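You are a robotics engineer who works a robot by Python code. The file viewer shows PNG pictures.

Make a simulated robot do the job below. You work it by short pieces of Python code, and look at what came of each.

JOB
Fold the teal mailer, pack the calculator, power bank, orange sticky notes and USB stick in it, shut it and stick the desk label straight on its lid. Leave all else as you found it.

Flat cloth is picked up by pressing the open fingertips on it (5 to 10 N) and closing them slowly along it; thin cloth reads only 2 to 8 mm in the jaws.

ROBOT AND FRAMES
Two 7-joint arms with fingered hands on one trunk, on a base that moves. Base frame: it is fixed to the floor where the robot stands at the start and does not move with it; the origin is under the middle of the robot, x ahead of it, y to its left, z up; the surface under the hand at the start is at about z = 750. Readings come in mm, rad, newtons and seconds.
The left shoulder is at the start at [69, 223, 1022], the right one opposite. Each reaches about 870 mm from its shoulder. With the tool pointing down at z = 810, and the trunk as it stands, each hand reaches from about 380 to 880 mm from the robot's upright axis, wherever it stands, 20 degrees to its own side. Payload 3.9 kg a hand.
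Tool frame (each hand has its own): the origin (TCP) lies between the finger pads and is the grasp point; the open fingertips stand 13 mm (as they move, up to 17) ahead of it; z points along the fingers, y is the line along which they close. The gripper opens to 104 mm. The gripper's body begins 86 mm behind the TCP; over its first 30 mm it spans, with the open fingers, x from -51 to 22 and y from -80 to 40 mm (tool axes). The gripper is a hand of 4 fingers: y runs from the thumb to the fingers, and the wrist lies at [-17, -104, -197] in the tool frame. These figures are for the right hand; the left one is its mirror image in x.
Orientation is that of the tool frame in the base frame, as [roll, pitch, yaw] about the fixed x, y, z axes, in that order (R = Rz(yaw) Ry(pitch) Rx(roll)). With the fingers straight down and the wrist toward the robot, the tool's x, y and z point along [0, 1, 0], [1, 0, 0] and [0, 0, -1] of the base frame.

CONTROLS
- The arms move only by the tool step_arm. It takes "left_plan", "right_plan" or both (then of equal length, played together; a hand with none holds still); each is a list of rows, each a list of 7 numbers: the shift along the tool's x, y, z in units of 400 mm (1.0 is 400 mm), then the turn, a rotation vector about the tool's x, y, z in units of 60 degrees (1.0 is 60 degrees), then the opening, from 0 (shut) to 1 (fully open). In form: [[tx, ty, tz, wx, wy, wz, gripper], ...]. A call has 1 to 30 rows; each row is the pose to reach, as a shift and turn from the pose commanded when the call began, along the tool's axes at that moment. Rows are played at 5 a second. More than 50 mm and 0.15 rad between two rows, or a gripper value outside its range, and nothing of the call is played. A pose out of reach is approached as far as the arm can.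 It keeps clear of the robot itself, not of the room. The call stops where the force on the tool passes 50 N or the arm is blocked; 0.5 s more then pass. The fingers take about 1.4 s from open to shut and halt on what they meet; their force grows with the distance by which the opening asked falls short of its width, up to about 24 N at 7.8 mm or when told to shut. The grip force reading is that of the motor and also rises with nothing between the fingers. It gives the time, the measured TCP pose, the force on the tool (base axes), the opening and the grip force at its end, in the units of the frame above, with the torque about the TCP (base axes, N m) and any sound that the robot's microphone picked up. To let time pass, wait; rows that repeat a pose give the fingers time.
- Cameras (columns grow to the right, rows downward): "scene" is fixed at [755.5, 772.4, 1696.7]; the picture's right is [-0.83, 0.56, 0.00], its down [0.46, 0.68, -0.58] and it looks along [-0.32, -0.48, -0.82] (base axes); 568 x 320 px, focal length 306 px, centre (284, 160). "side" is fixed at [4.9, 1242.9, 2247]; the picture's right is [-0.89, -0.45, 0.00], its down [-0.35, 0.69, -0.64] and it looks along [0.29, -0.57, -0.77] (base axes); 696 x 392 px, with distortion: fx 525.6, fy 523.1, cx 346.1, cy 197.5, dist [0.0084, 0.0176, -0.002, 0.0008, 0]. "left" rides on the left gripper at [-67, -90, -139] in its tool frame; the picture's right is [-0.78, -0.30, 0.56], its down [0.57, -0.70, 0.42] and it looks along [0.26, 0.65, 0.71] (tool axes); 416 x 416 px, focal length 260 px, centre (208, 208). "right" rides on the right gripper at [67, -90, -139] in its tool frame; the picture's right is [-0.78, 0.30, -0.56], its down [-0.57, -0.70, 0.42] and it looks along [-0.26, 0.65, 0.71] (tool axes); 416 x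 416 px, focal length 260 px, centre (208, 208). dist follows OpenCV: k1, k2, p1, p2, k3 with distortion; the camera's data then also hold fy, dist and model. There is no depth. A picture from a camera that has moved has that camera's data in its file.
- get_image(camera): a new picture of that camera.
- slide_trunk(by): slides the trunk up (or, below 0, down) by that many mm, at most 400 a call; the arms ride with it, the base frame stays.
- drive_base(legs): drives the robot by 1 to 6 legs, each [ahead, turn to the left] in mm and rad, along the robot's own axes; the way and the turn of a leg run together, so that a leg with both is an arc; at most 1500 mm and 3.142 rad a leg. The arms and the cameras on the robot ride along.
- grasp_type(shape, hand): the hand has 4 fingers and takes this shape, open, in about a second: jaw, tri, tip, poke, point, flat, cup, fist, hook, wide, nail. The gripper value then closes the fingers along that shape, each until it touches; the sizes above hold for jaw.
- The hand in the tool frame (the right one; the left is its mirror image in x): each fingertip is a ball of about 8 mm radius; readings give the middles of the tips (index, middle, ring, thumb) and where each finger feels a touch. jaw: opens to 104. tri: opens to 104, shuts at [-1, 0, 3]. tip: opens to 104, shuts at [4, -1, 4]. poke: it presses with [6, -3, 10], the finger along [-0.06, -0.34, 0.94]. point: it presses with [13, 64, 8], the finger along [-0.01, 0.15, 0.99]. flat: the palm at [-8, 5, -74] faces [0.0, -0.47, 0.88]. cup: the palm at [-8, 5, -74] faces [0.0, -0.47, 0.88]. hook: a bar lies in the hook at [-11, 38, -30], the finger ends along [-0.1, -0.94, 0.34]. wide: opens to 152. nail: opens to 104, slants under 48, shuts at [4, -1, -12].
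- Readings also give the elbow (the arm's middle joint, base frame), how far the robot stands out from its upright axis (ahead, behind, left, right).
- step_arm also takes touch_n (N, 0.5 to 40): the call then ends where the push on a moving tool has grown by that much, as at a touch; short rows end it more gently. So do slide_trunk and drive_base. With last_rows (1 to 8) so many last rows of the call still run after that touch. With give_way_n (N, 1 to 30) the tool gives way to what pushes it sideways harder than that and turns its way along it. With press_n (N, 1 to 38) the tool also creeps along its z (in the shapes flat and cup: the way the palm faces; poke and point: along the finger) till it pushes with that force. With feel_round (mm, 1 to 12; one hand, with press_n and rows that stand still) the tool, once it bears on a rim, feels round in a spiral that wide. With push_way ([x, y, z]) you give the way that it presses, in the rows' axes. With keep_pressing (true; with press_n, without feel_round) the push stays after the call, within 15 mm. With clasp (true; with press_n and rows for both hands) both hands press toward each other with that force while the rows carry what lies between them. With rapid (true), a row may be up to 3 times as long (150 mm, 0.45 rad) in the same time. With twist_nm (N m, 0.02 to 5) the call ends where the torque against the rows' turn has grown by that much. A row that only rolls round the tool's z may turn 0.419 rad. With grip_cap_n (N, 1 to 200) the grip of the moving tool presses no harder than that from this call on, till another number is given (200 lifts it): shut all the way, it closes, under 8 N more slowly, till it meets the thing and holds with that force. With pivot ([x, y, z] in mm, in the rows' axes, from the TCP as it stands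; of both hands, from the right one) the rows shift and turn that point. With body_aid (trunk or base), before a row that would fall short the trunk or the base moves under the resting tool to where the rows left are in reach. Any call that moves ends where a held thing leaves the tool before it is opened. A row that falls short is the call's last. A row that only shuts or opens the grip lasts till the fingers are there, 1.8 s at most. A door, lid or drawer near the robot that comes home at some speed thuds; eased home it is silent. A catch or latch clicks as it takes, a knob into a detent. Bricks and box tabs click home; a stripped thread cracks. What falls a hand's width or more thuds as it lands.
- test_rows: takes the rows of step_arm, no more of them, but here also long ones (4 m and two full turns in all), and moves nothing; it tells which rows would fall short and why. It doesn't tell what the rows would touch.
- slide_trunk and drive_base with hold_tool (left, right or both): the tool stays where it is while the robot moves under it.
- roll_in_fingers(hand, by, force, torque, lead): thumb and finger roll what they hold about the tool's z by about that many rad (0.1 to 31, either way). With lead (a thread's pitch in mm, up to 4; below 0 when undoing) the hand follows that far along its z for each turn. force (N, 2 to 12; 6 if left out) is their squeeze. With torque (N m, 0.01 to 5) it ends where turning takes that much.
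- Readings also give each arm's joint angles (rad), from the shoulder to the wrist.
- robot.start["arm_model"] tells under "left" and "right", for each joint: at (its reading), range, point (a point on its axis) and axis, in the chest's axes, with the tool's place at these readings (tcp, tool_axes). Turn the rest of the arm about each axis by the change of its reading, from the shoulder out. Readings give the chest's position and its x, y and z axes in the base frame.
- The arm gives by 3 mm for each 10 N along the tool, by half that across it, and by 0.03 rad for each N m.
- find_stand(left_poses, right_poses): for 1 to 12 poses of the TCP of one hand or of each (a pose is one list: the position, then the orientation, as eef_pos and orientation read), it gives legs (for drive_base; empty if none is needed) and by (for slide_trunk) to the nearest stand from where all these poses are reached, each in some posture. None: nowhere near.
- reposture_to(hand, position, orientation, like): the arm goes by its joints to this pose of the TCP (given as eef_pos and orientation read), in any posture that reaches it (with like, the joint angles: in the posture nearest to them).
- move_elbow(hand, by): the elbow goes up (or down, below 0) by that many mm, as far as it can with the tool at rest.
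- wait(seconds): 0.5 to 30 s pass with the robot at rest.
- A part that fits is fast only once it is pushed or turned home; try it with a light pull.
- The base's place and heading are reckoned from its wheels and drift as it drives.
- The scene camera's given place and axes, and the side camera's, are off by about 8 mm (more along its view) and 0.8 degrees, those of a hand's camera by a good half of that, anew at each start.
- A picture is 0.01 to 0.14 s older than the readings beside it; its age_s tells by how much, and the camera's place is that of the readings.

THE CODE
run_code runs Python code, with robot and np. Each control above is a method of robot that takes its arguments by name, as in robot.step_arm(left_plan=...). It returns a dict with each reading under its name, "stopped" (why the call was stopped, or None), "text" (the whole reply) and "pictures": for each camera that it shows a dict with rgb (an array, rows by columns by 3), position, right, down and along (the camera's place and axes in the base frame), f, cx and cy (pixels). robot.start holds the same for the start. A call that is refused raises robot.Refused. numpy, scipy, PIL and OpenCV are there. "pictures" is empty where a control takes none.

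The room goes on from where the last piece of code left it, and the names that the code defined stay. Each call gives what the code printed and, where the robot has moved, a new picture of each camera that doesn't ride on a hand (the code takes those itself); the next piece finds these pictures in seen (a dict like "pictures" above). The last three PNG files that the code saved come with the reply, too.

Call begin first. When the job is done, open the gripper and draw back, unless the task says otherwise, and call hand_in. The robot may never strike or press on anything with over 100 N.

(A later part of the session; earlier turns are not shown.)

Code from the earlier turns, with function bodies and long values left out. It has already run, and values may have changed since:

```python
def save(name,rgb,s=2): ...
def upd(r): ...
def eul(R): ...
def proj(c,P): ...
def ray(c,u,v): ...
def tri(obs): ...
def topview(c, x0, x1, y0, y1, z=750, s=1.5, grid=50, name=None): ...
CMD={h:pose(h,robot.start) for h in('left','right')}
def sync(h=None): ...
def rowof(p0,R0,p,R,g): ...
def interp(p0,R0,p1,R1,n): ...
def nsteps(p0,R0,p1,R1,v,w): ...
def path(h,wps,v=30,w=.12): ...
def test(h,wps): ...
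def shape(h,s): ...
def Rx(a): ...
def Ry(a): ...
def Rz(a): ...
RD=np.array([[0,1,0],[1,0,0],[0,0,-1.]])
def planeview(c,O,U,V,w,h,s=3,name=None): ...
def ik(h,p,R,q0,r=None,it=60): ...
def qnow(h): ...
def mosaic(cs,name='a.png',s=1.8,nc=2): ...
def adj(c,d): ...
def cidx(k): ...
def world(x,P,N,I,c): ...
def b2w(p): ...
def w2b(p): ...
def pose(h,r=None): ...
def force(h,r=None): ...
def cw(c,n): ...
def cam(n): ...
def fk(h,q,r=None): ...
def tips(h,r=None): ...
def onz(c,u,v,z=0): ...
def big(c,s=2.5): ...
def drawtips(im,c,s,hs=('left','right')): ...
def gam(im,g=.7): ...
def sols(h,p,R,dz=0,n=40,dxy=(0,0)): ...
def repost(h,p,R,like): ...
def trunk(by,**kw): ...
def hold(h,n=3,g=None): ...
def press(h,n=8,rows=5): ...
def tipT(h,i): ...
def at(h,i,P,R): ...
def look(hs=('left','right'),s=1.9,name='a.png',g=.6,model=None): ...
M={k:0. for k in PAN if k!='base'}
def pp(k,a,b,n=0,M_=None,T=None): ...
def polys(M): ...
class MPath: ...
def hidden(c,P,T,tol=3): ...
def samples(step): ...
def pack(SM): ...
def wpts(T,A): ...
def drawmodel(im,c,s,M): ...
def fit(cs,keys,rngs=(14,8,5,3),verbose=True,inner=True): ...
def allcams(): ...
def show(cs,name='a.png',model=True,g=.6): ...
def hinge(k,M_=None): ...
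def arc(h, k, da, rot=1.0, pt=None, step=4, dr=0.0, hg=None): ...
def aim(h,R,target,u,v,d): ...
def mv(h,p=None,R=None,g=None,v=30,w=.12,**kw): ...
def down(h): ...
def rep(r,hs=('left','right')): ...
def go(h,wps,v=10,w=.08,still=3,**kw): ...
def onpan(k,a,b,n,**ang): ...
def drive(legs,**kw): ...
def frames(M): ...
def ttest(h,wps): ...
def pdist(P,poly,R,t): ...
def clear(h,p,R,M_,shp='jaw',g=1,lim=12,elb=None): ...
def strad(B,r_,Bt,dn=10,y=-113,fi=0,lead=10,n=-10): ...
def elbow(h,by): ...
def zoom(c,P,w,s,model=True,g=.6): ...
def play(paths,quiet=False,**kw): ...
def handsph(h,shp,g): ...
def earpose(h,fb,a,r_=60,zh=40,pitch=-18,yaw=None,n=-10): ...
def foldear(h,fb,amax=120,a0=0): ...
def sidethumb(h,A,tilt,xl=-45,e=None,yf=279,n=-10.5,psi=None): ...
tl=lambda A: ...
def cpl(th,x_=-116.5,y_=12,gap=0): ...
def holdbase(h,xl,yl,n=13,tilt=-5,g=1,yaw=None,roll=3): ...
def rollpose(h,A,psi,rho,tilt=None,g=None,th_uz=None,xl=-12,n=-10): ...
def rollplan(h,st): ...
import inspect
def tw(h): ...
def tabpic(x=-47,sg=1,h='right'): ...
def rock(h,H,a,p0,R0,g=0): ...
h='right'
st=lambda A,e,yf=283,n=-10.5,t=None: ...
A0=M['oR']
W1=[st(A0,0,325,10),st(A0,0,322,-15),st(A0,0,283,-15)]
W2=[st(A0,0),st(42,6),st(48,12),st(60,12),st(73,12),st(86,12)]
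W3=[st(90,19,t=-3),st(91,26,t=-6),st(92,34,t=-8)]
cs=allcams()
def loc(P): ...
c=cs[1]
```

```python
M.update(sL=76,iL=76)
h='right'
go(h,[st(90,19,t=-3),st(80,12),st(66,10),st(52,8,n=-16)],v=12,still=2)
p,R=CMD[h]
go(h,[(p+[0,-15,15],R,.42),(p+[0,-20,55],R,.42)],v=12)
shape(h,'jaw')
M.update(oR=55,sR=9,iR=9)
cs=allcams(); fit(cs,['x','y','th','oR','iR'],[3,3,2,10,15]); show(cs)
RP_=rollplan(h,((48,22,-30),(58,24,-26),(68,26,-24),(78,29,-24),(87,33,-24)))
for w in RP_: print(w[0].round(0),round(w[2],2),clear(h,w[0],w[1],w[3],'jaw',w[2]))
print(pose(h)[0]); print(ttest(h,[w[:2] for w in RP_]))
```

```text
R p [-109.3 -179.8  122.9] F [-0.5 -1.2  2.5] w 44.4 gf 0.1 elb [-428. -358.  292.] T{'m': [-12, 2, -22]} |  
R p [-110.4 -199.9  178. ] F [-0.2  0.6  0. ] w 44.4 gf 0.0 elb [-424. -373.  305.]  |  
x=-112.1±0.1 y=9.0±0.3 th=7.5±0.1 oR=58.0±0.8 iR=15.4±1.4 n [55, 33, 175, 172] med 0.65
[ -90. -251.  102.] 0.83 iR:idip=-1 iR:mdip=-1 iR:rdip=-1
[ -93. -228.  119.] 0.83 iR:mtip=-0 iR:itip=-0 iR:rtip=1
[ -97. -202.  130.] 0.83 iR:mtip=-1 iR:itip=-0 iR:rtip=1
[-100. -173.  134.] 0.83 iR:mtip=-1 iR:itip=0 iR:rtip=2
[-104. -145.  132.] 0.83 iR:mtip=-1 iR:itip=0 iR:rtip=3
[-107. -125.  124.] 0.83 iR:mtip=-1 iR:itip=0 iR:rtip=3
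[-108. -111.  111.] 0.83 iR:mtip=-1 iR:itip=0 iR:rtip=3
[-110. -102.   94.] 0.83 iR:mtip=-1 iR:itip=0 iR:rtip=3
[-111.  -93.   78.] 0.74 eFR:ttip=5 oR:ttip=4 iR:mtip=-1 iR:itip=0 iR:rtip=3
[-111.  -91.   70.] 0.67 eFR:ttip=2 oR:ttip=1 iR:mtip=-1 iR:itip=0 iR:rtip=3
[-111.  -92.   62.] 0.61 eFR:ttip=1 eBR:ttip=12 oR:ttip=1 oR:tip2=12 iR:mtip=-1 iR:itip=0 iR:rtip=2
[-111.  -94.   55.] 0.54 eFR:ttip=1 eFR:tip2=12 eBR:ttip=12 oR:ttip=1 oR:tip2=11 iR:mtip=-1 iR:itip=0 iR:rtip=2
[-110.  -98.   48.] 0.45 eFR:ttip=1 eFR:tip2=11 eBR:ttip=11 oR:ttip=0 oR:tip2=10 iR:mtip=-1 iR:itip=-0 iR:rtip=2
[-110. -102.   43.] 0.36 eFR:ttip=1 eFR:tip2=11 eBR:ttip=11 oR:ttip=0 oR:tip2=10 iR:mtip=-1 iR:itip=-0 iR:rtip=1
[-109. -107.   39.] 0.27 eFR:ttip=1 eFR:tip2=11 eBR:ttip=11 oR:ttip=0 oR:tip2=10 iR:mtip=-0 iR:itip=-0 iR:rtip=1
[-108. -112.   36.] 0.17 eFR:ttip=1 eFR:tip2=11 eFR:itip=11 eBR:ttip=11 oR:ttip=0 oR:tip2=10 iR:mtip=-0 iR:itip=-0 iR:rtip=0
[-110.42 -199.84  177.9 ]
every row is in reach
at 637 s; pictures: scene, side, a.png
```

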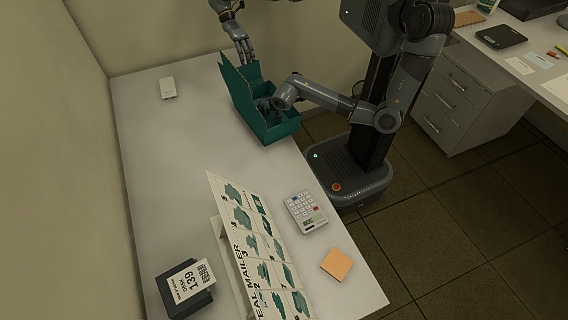

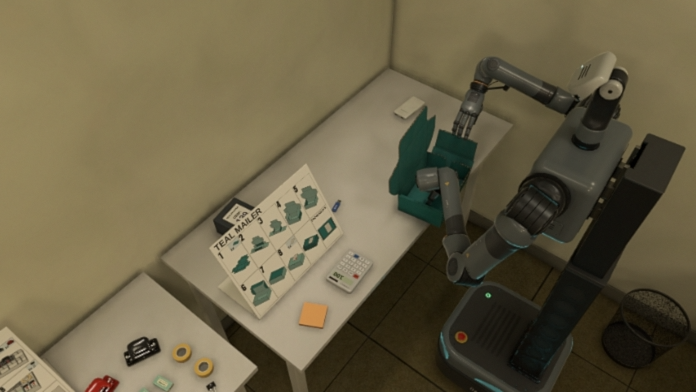

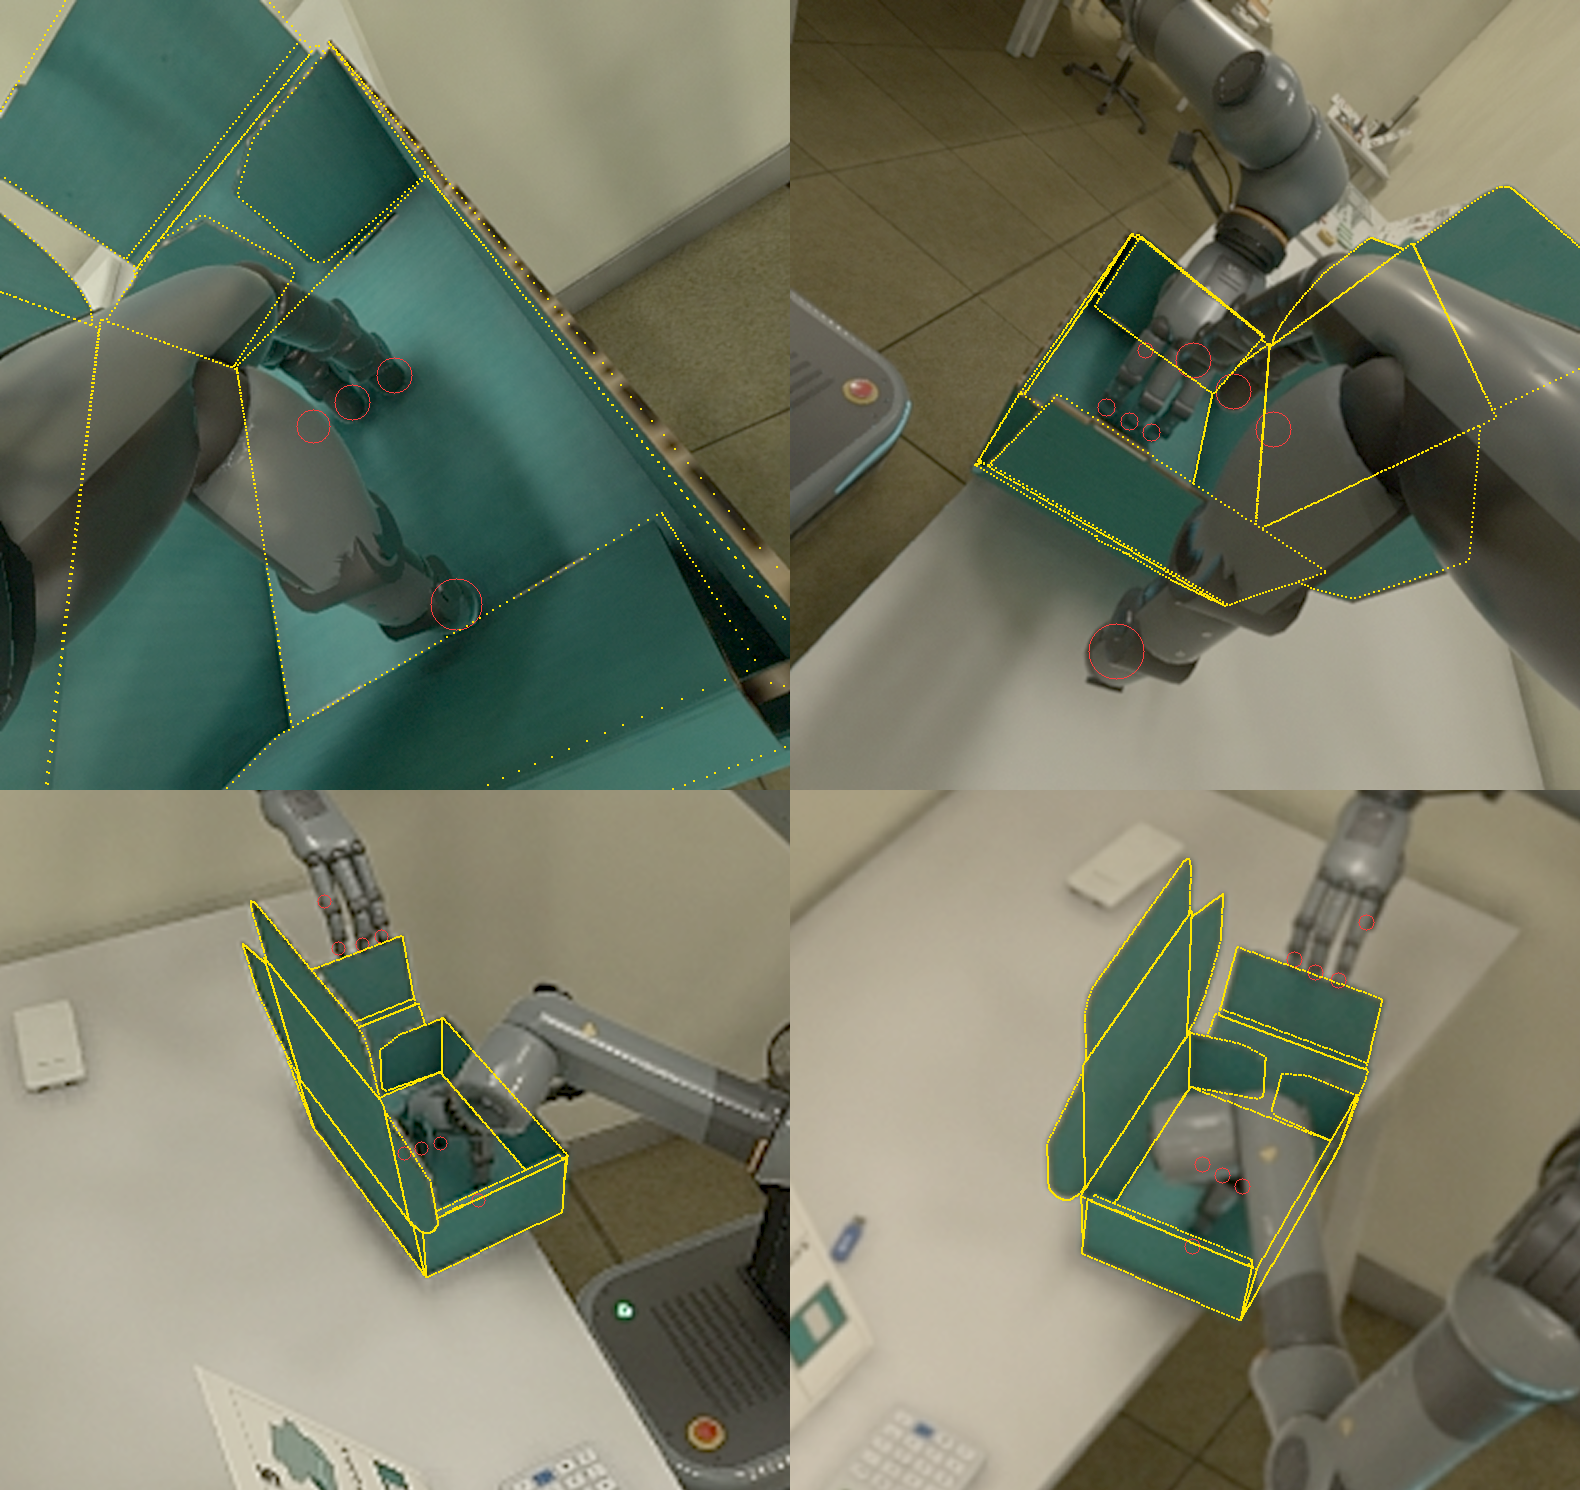

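```python
p,R=pose('left');sync('left')
mv('left',p+[0,0,12],v=6,quiet=True);sync('left')
holdbase('left',-10,43,g=.55)
cs=allcams(); fit(cs,['x','y','th'],[4,6,3])
RP_=rollplan(h,((50,22,-30),(58,24,-26),(68,26,-24),(78,29,-24),(87,33,-24)))
p0,R0,g0,_=RP_[0]
go(h,[(np.array([p0[0],p0[1]-8,178]),R0,g0),(p0+[0,-8,0],R0,g0)],v=15)
go(h,[w[:3] for w in RP_[:5]],v=10)
go(h,[w[:3] for w in RP_[5:8]],v=8)
M.update(oR=90,sR=37.5,iR=37.5)
cs=allcams(); show(cs)
```

```text
!! left off by [-0.1  0.5 -5.4]
L p [-126.7   49.8   17.4] F [-0.3  0.9 11.4] w 56.4 gf 0.0 elb [-413.  368.  219.] T{'i': [-14, 38, 13], 't': [1, -49, -8]} |  
x=-115.9±0.2 y=24.7±0.7 th=5.3±0.1 n [67, 38, 164, 88] med 0.81
R p [-102.3 -239.5  104.6] F [-0.2  0.1 -0.1] w 85.9 gf 0.1 elb [-407. -340.  284.]  |  
R p [-112.4 -128.2  133. ] F [ 0.1 -0.2  0. ] w 85.8 gf 0.1 elb [-432. -333.  270.] T{'i': [7, 56, 11]} |  
R p [-115.9  -88.    94.6] F [-0.1 -1.   1.5] w 85.9 gf 0.1 elb [-435. -312.  254.] T{'m': [-13, 53, 14]} |
at 652 s; pictures: scene, side, a.png
```

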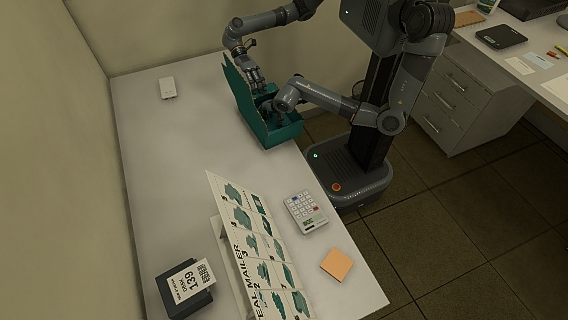

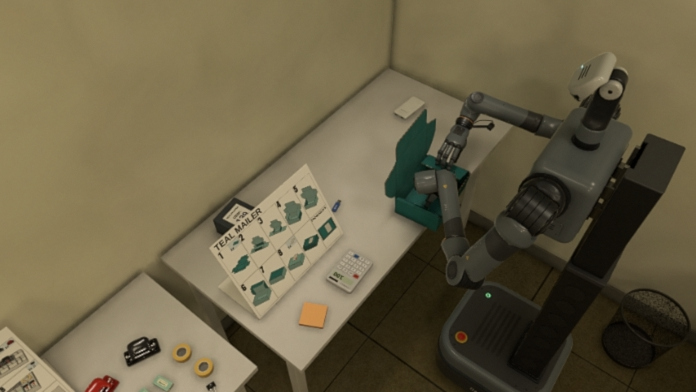

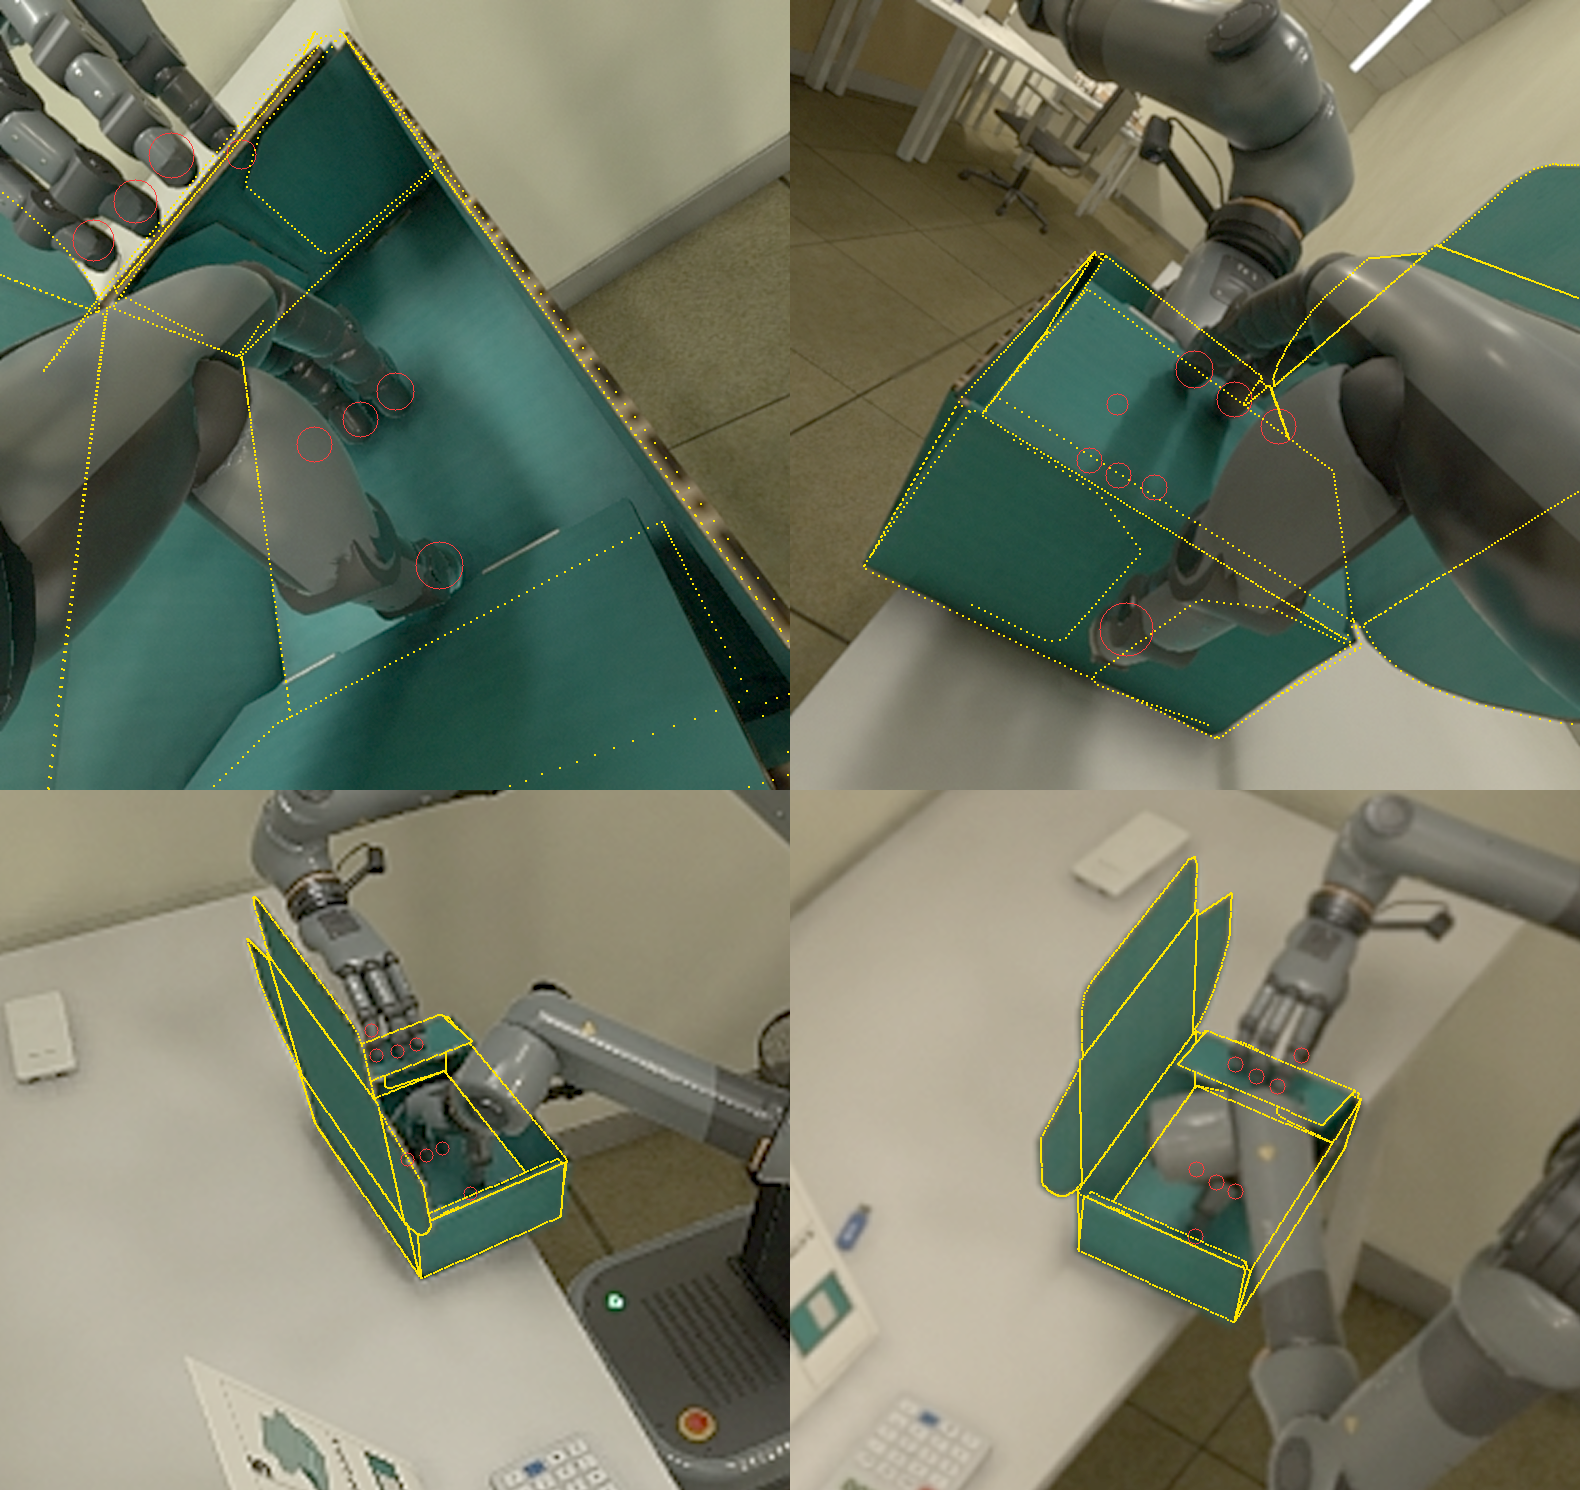

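```python
pl,Rl=pose('left')
for ps in (75,90,102,114,126): print(ps,clear('left',pl,Rl,{**M,'sR':ps/2,'iR':ps/2},'jaw',.55,lim=25))
for w in RP_[8:]:
    r=play({h:[w[:3]]*2})
    if np.linalg.norm(force(h))>8 or np.linalg.norm(force('left')[:2])>7: print('force');break
M.update(sR=87,iR=87)
cs=allcams(); show(cs); print(tw(h))
```

```text
75 base:itip=1 base:mtip=2 base:ttip=4 iL:ttip=9 iL:tip2=11 iL:tmcp=21 table:itip=4
90 base:itip=1 base:mtip=2 base:ttip=4 iL:ttip=9 iL:tip2=11 iL:tmcp=21 iR:mpp=23 iR:ipp=23 iR:rpp=23 table:itip=4
102 base:itip=1 base:mtip=2 base:ttip=4 iL:ttip=9 iL:tip2=11 iL:tmcp=21 iR:rpip=19 iR:mpip=19 iR:ipip=20 table:itip=4
114 base:itip=1 base:mtip=2 base:ttip=4 iL:ttip=9 iL:tip2=11 iL:tmcp=21 iR:ipip=17 iR:mpip=17 iR:rpip=18 table:itip=4
126 base:itip=1 base:mtip=2 base:ttip=4 iL:ttip=9 iL:tip2=11 iL:tmcp=21 table:itip=4
R p [-117.4  -80.3   77.4] F [ 0.3 -0.9  0.7] w 71.0 gf 0.1 elb [-431. -306.  245.] T{'i': [10, 37, 10]} |  
R p [-117.1  -76.3   70.5] F [ 0.4 -0.   0.7] w 68.7 gf 0.1 elb [-428. -310.  245.] T{'i': [11, 38, 10], 'm': [-14, 42, 11]} |  
R p [-116.7  -76.5   62.5] F [-0.7  0.4  1.7] w 64.1 gf 0.1 elb [-428. -310.  248.] T{'i': [10, 36, 9], 'm': [-12, 39, 12]} |  
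R p [-117.5  -79.2   55.9] F [-0.3  3.   1.1] w 53.3 gf 0.0 elb [-423. -315.  252.] T{'i': [10, 31, 8], 'm': [-11, 31, 9], 'r': [-32, 29, 5]} |  
R p [-117.3  -83.1   49.2] F [-0.   2.   0.4] w 48.0 gf 0.0 elb [-425. -317.  255.] T{'i': [10, 28, 9], 'm': [-11, 28, 8]} |  
R p [-115.3  -87.7   43.2] F [-0.4  1.8  0.4] w 39.1 gf 0.1 elb [-422. -315.  256.] T{'i': [10, 23, 7], 'm': [-10, 22, 8]} |  
R p [-116.1  -92.8   38. ] F [-0.4 -1.1  0.8] w 27.5 gf 7.0 elb [-416. -319.  257.] T{'i': [9, 16, 6], 'm': [-11, 17, 6], 'r': [-30, 14, 2], 't': [0, -7, 2]} |  
R p [-115.8  -93.2   38.2] F [-0.9  2.4  6.6] w 24.2 gf 22.5 elb [-419. -322.  256.] T{'i': [9, 17, 6], 'm': [-11, 16, 4], 'r': [-31, 14, 1], 't': [0, -8, 1]} |  
[[-19.8, -100.6, 32.3], [0.2, -101.3, 33.9], [20.6, -102.8, 37.2], [-10.3, -125.2, 36.8]]
at 660 s; pictures: scene, side, a.png
```

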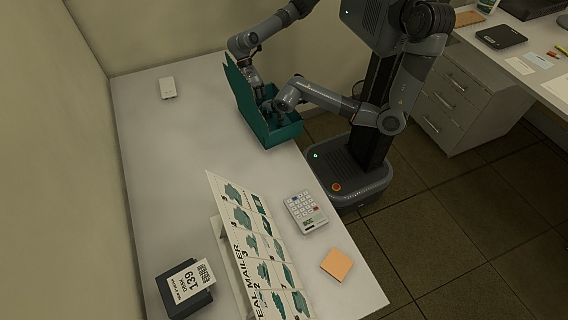

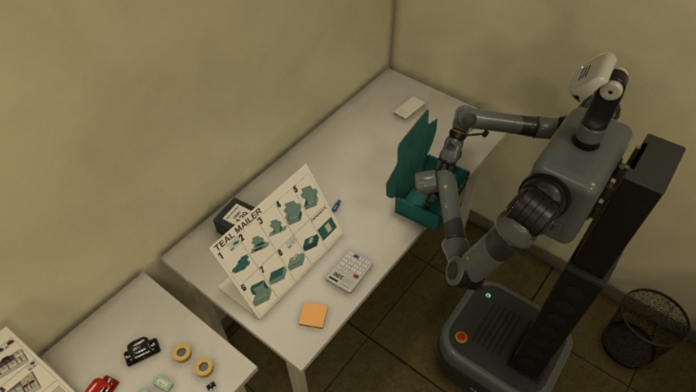

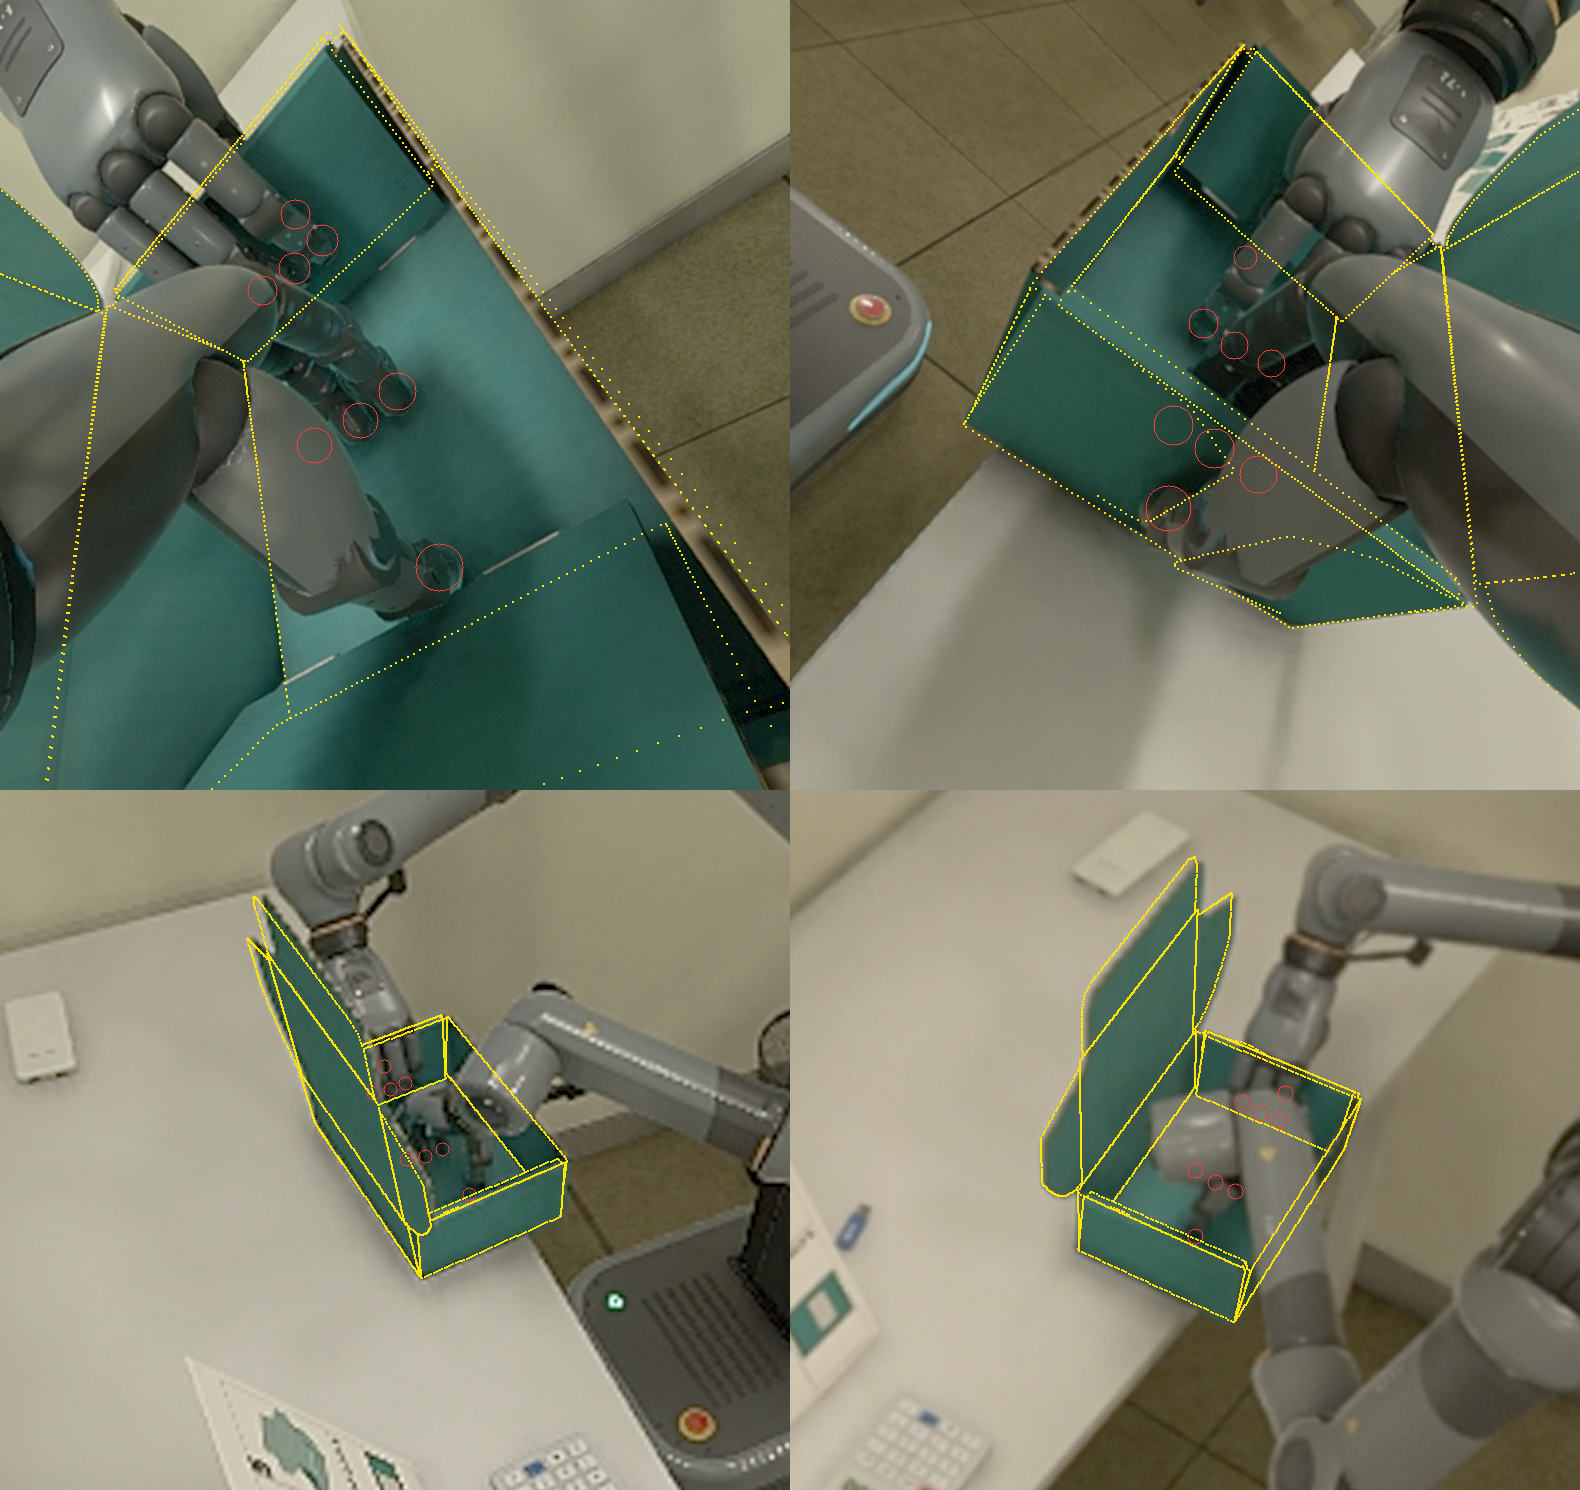

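```python
RR=Rz(M['th']+90)@RD
sync(h)
r=go(h,[(pp('base',-8,-113,41),RR,.3)],v=4,still=2); print(tw(h))
r=go(h,[(pp('base',-8,-119,41),RR,.2)],v=4,still=2); print(tw(h))
r=go(h,[(pp('base',-8,-123,41),RR,0)],v=4,still=5); print(tw(h))
I=[tabpic(-40,-1,'left')]
save('b.png',np.hstack(I),1)
```

```text
R p [-114.   -91.7   40.4] F [-1.3  0.7  0.8] w 32.6 gf 0.2 elb [-414. -318.  257.] T{'i': [9, 19, 6], 'm': [-11, 19, 6], 'r': [-32, 18, 3]} |  
[[-17.5, -97.1, 34.6], [2.4, -96.7, 34.0], [23.4, -98.7, 37.3], None]
R p [-112.   -95.4   39.9] F [-0.2  2.9  1.2] w 24.0 gf 11.2 elb [-414. -319.  260.] T{'i': [9, 17, 5], 'm': [-10, 16, 5], 'r': [-31, 15, 2], 't': [0, -6, 1]} |  
[[-15.9, -103.2, 35.1], [3.4, -104.5, 34.8], [24.1, -104.9, 37.7], [-7.4, -126.0, 38.9]]
R p [-112.7 -100.1   41.2] F [-0.5  3.5  2.2] w 21.1 gf 24.3 elb [-415. -324.  261.] T{'i': [9, 16, 4], 'm': [-11, 15, 4], 'r': [-32, 15, 0], 't': [0, -4, 1]} |  
[[-16.9, -109.1, 37.2], [2.4, -110.1, 37.7], [23.3, -109.9, 40.7], [-8.1, -128.7, 39.9]]
at 664 s; pictures: scene, side, b.png
```

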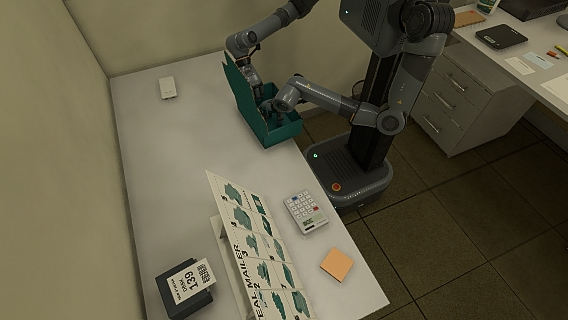

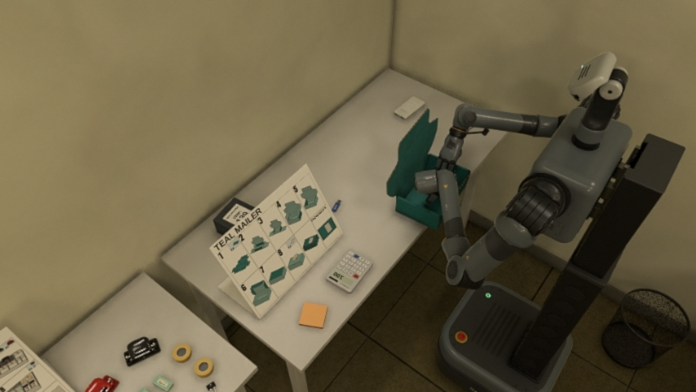

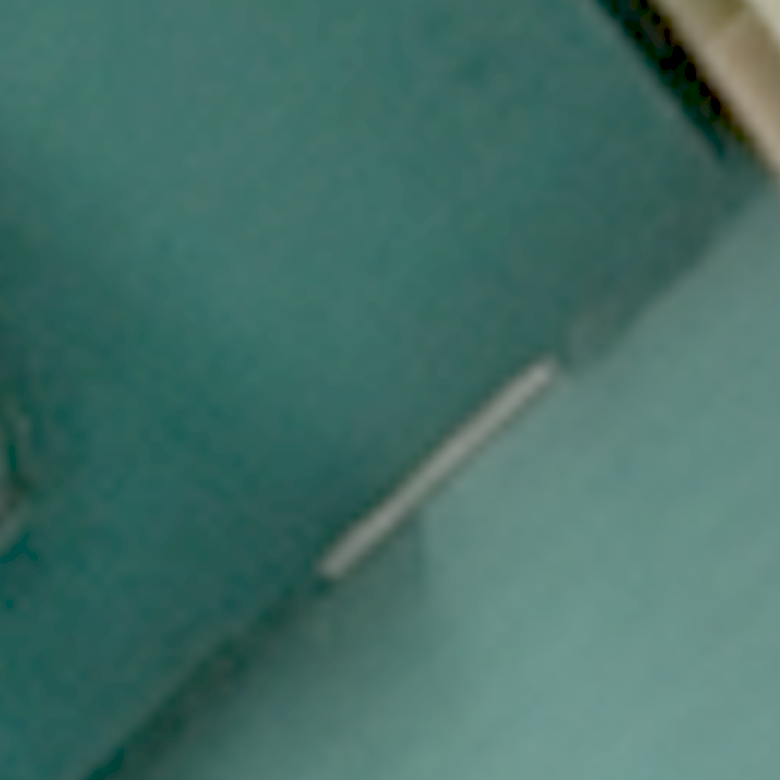

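```python
def thick(h):
    t=tw(h); f=[abs(q[1]) for q in t[:3] if q] if t else []
    return (round(abs(t[3][1])-np.mean(f),1),round(abs(t[3][1]),1)) if f and t[3] else None
for z,y in ((44,-126),(47,-127)):
    r=go(h,[(pp('base',-8,y,z),RR,.27)],v=3,still=3); print(tw(h))
    r=go(h,[(pp('base',-8,y,z+1),RR,0)],v=3,still=5); print(tw(h),thick(h))
    if thick(h) and thick(h)[0]<11: break
cs=allcams(); show(cs)
save('b.png',tabpic(-40,-1,'left'),1)
```

```text
!! right off by [-0.6 -3.8 -3.8]
R p [-112.9 -105.3   41.7] F [-0.2  3.1 -0.5] w 29.3 gf 0.2 elb [-419. -324.  260.] T{'i': [10, 18, 6], 'm': [-11, 18, 5], 'r': [-33, 17, 1]} |  
[[-18.4, -111.7, 36.3], [2.5, -111.6, 36.7], [23.7, -113.2, 40.8], None]
!! right off by [-0.4 -4.1 -4.9]
R p [-112.7 -105.6   41.6] F [-0.4  1.  -0.6] w 18.4 gf 24.2 elb [-419. -324.  260.] T{'i': [8, 17, 4], 'm': [-11, 17, 4], 'r': [-31, 16, 0], 't': [0, 2, 0]} |  
[[-17.1, -113.2, 37.8], [1.9, -113.4, 37.9], [22.4, -113.8, 41.5], [-8.7, -128.5, 41.3]] (np.float64(15.0), 128.5)
R p [-112.6 -105.5   46.9] F [ 0.5  0.3 -0. ] w 27.0 gf 0.0 elb [-414. -326.  262.] T{'i': [9, 15, 5], 'm': [-12, 16, 5], 'r': [-31, 15, 1]} |  
[[-17.9, -115.1, 41.9], [2.8, -113.7, 42.2], [22.6, -114.7, 45.8], None]
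R p [-111.5 -104.8   46.6] F [-0.1  2.3  0.5] w 14.9 gf 23.8 elb [-418. -327.  263.] T{'i': [8, 15, 5], 'm': [-12, 16, 4], 'r': [-30, 14, 0], 't': [0, 3, 1]} |  
[[-15.8, -113.9, 41.9], [4.0, -114.0, 42.2], [22.9, -115.1, 46.7], [-7.5, -126.7, 45.2]] (np.float64(12.4), 126.7)
at 672 s; pictures: scene, side, a.png, b.png
```

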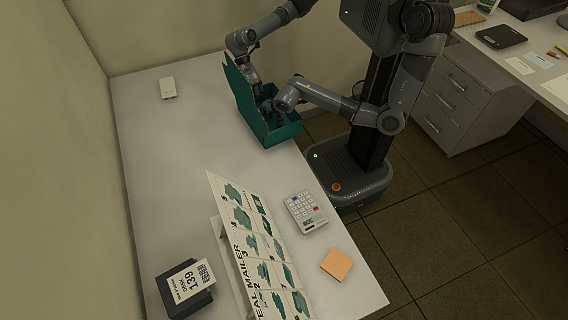

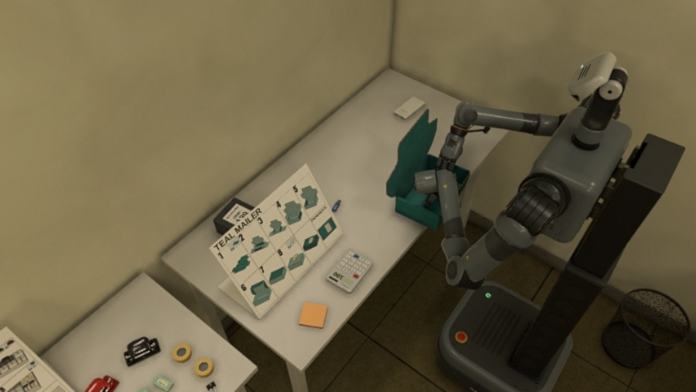

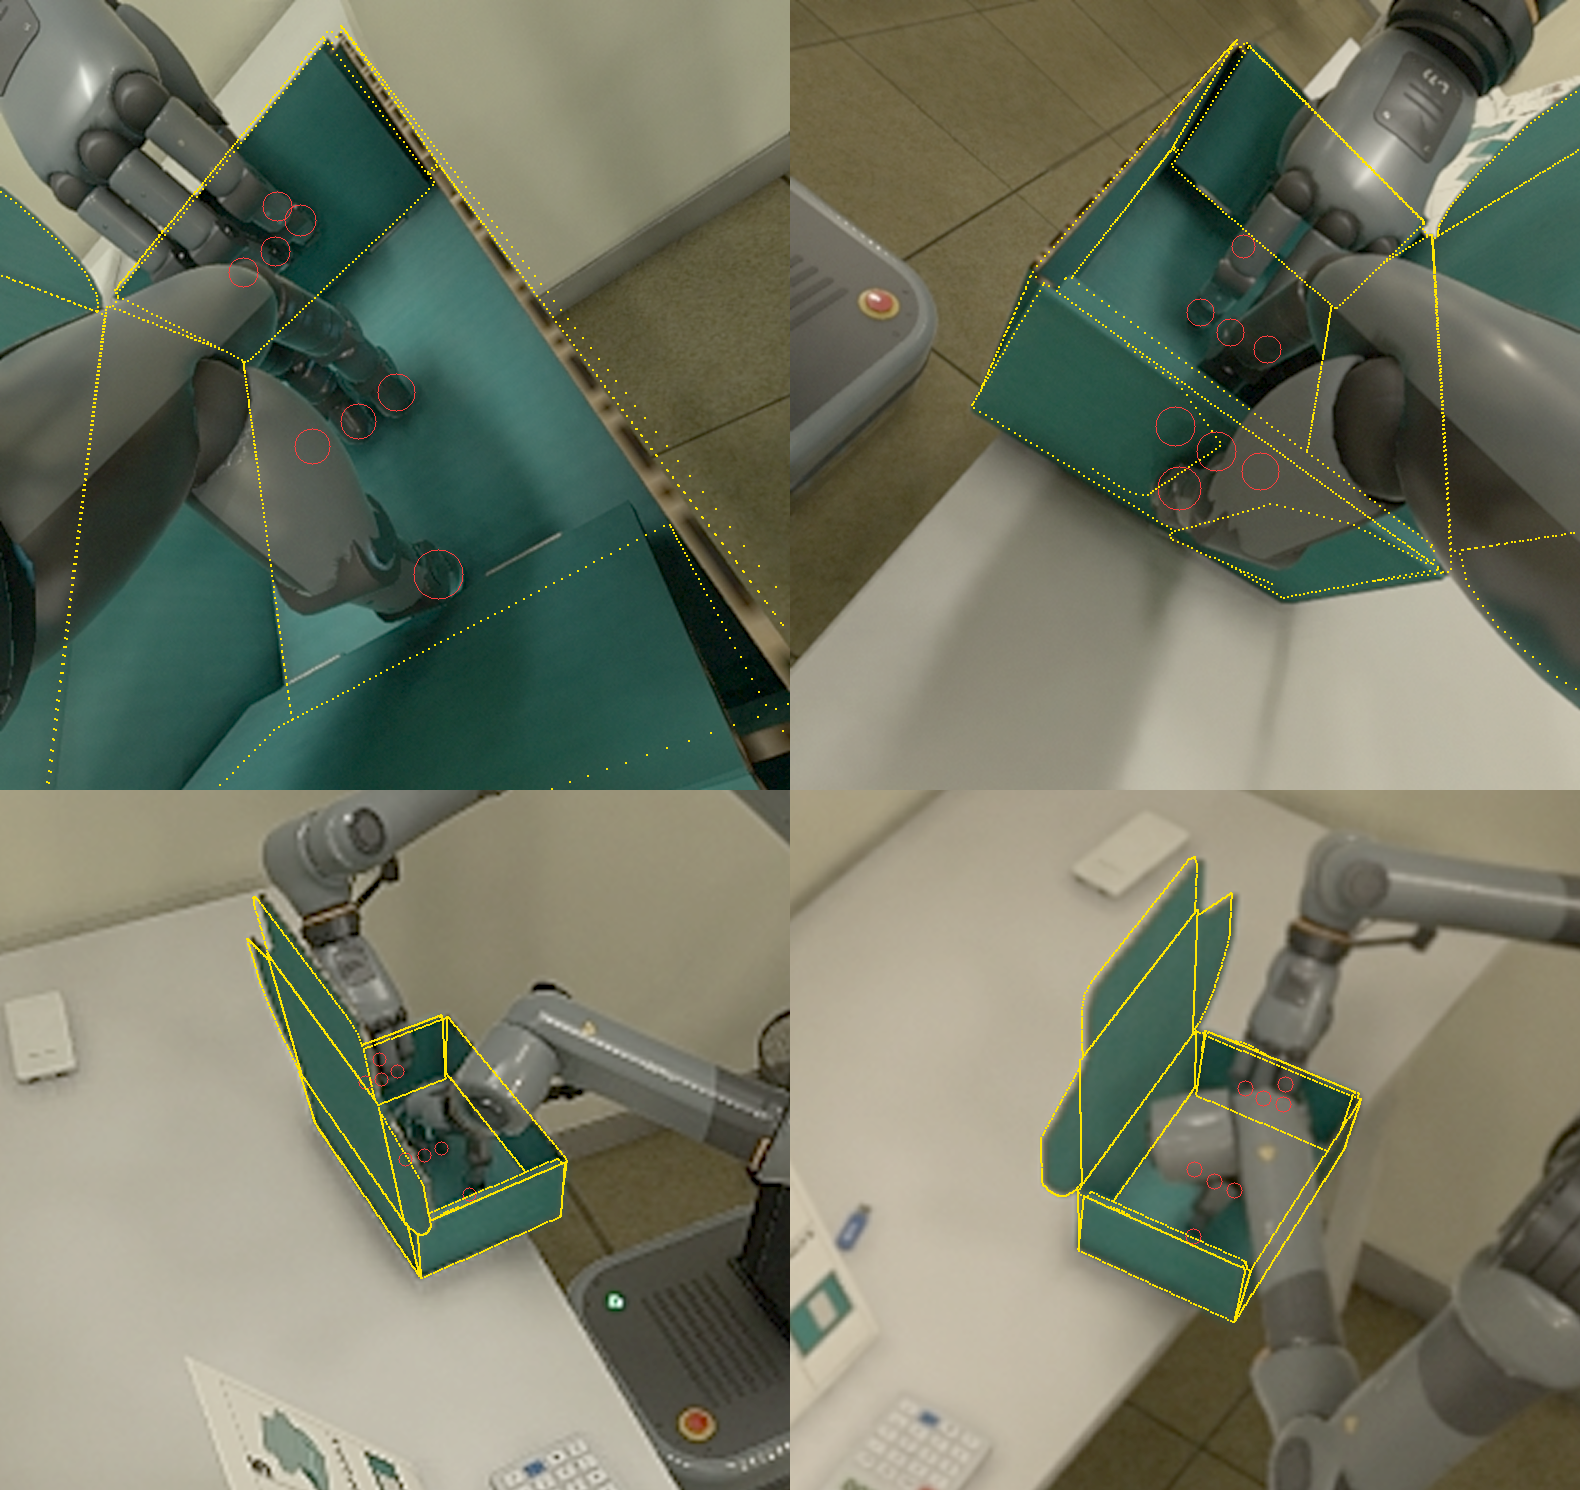

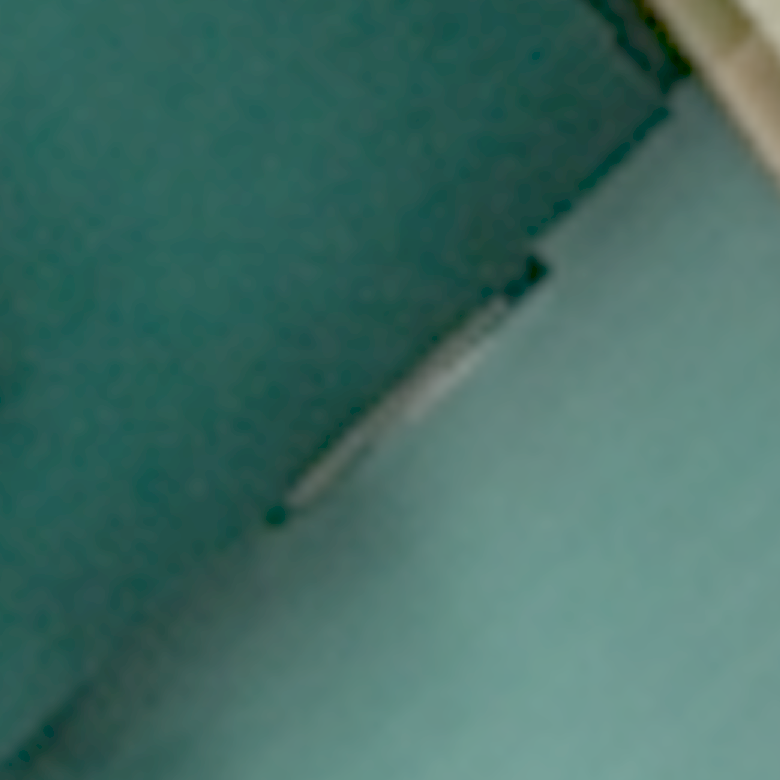

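```python
I=[]
r=go(h,[(pp('base',-8,-124,45),RR,.22)],v=3,still=3); print(tw(h))
r=go(h,[(pp('base',-8,-123,37),RR,.22)],v=3,still=2); print(tw(h));I.append(tabpic(-40,-1,'left'))
r=go(h,[(pp('base',-8,-123,37),RR,0)],v=3,still=5); print(tw(h),thick(h));I.append(tabpic(-40,-1,'left'))
save('b.png',np.hstack(I),1)
```

```text
R p [-111.8 -102.6   44.4] F [-0.5 -2.1  0.8] w 18.4 gf 0.0 elb [-418. -323.  262.] T{'t': [0, -1, 1]} |  {'heard': 'click, click, click, click, click, click'}
[None, None, None, [-7.8, -128.0, 43.1]]
R p [-112.5 -101.4   36.8] F [-0.1 -3.   1.7] w 16.8 gf 0.0 elb [-418. -321.  263.] T{'t': [-1, 0, 1]} |  
[None, None, None, [-7.5, -126.0, 35.4]]
R p [-112.8 -100.6   36.6] F [-0.2  0.6  0.1] w 8.0 gf 23.2 elb [-417. -322.  258.] T{'i': [8, 6, 3], 'm': [-10, 6, 3], 'r': [-31, 6, 0], 't': [-1, -3, 2]} |  
[[-16.3, -118.6, 33.8], [2.1, -119.2, 33.5], [22.7, -119.4, 35.9], [-7.8, -128.1, 34.4]] (np.float64(9.0), 128.1)
at 677 s; pictures: scene, side, b.png
```

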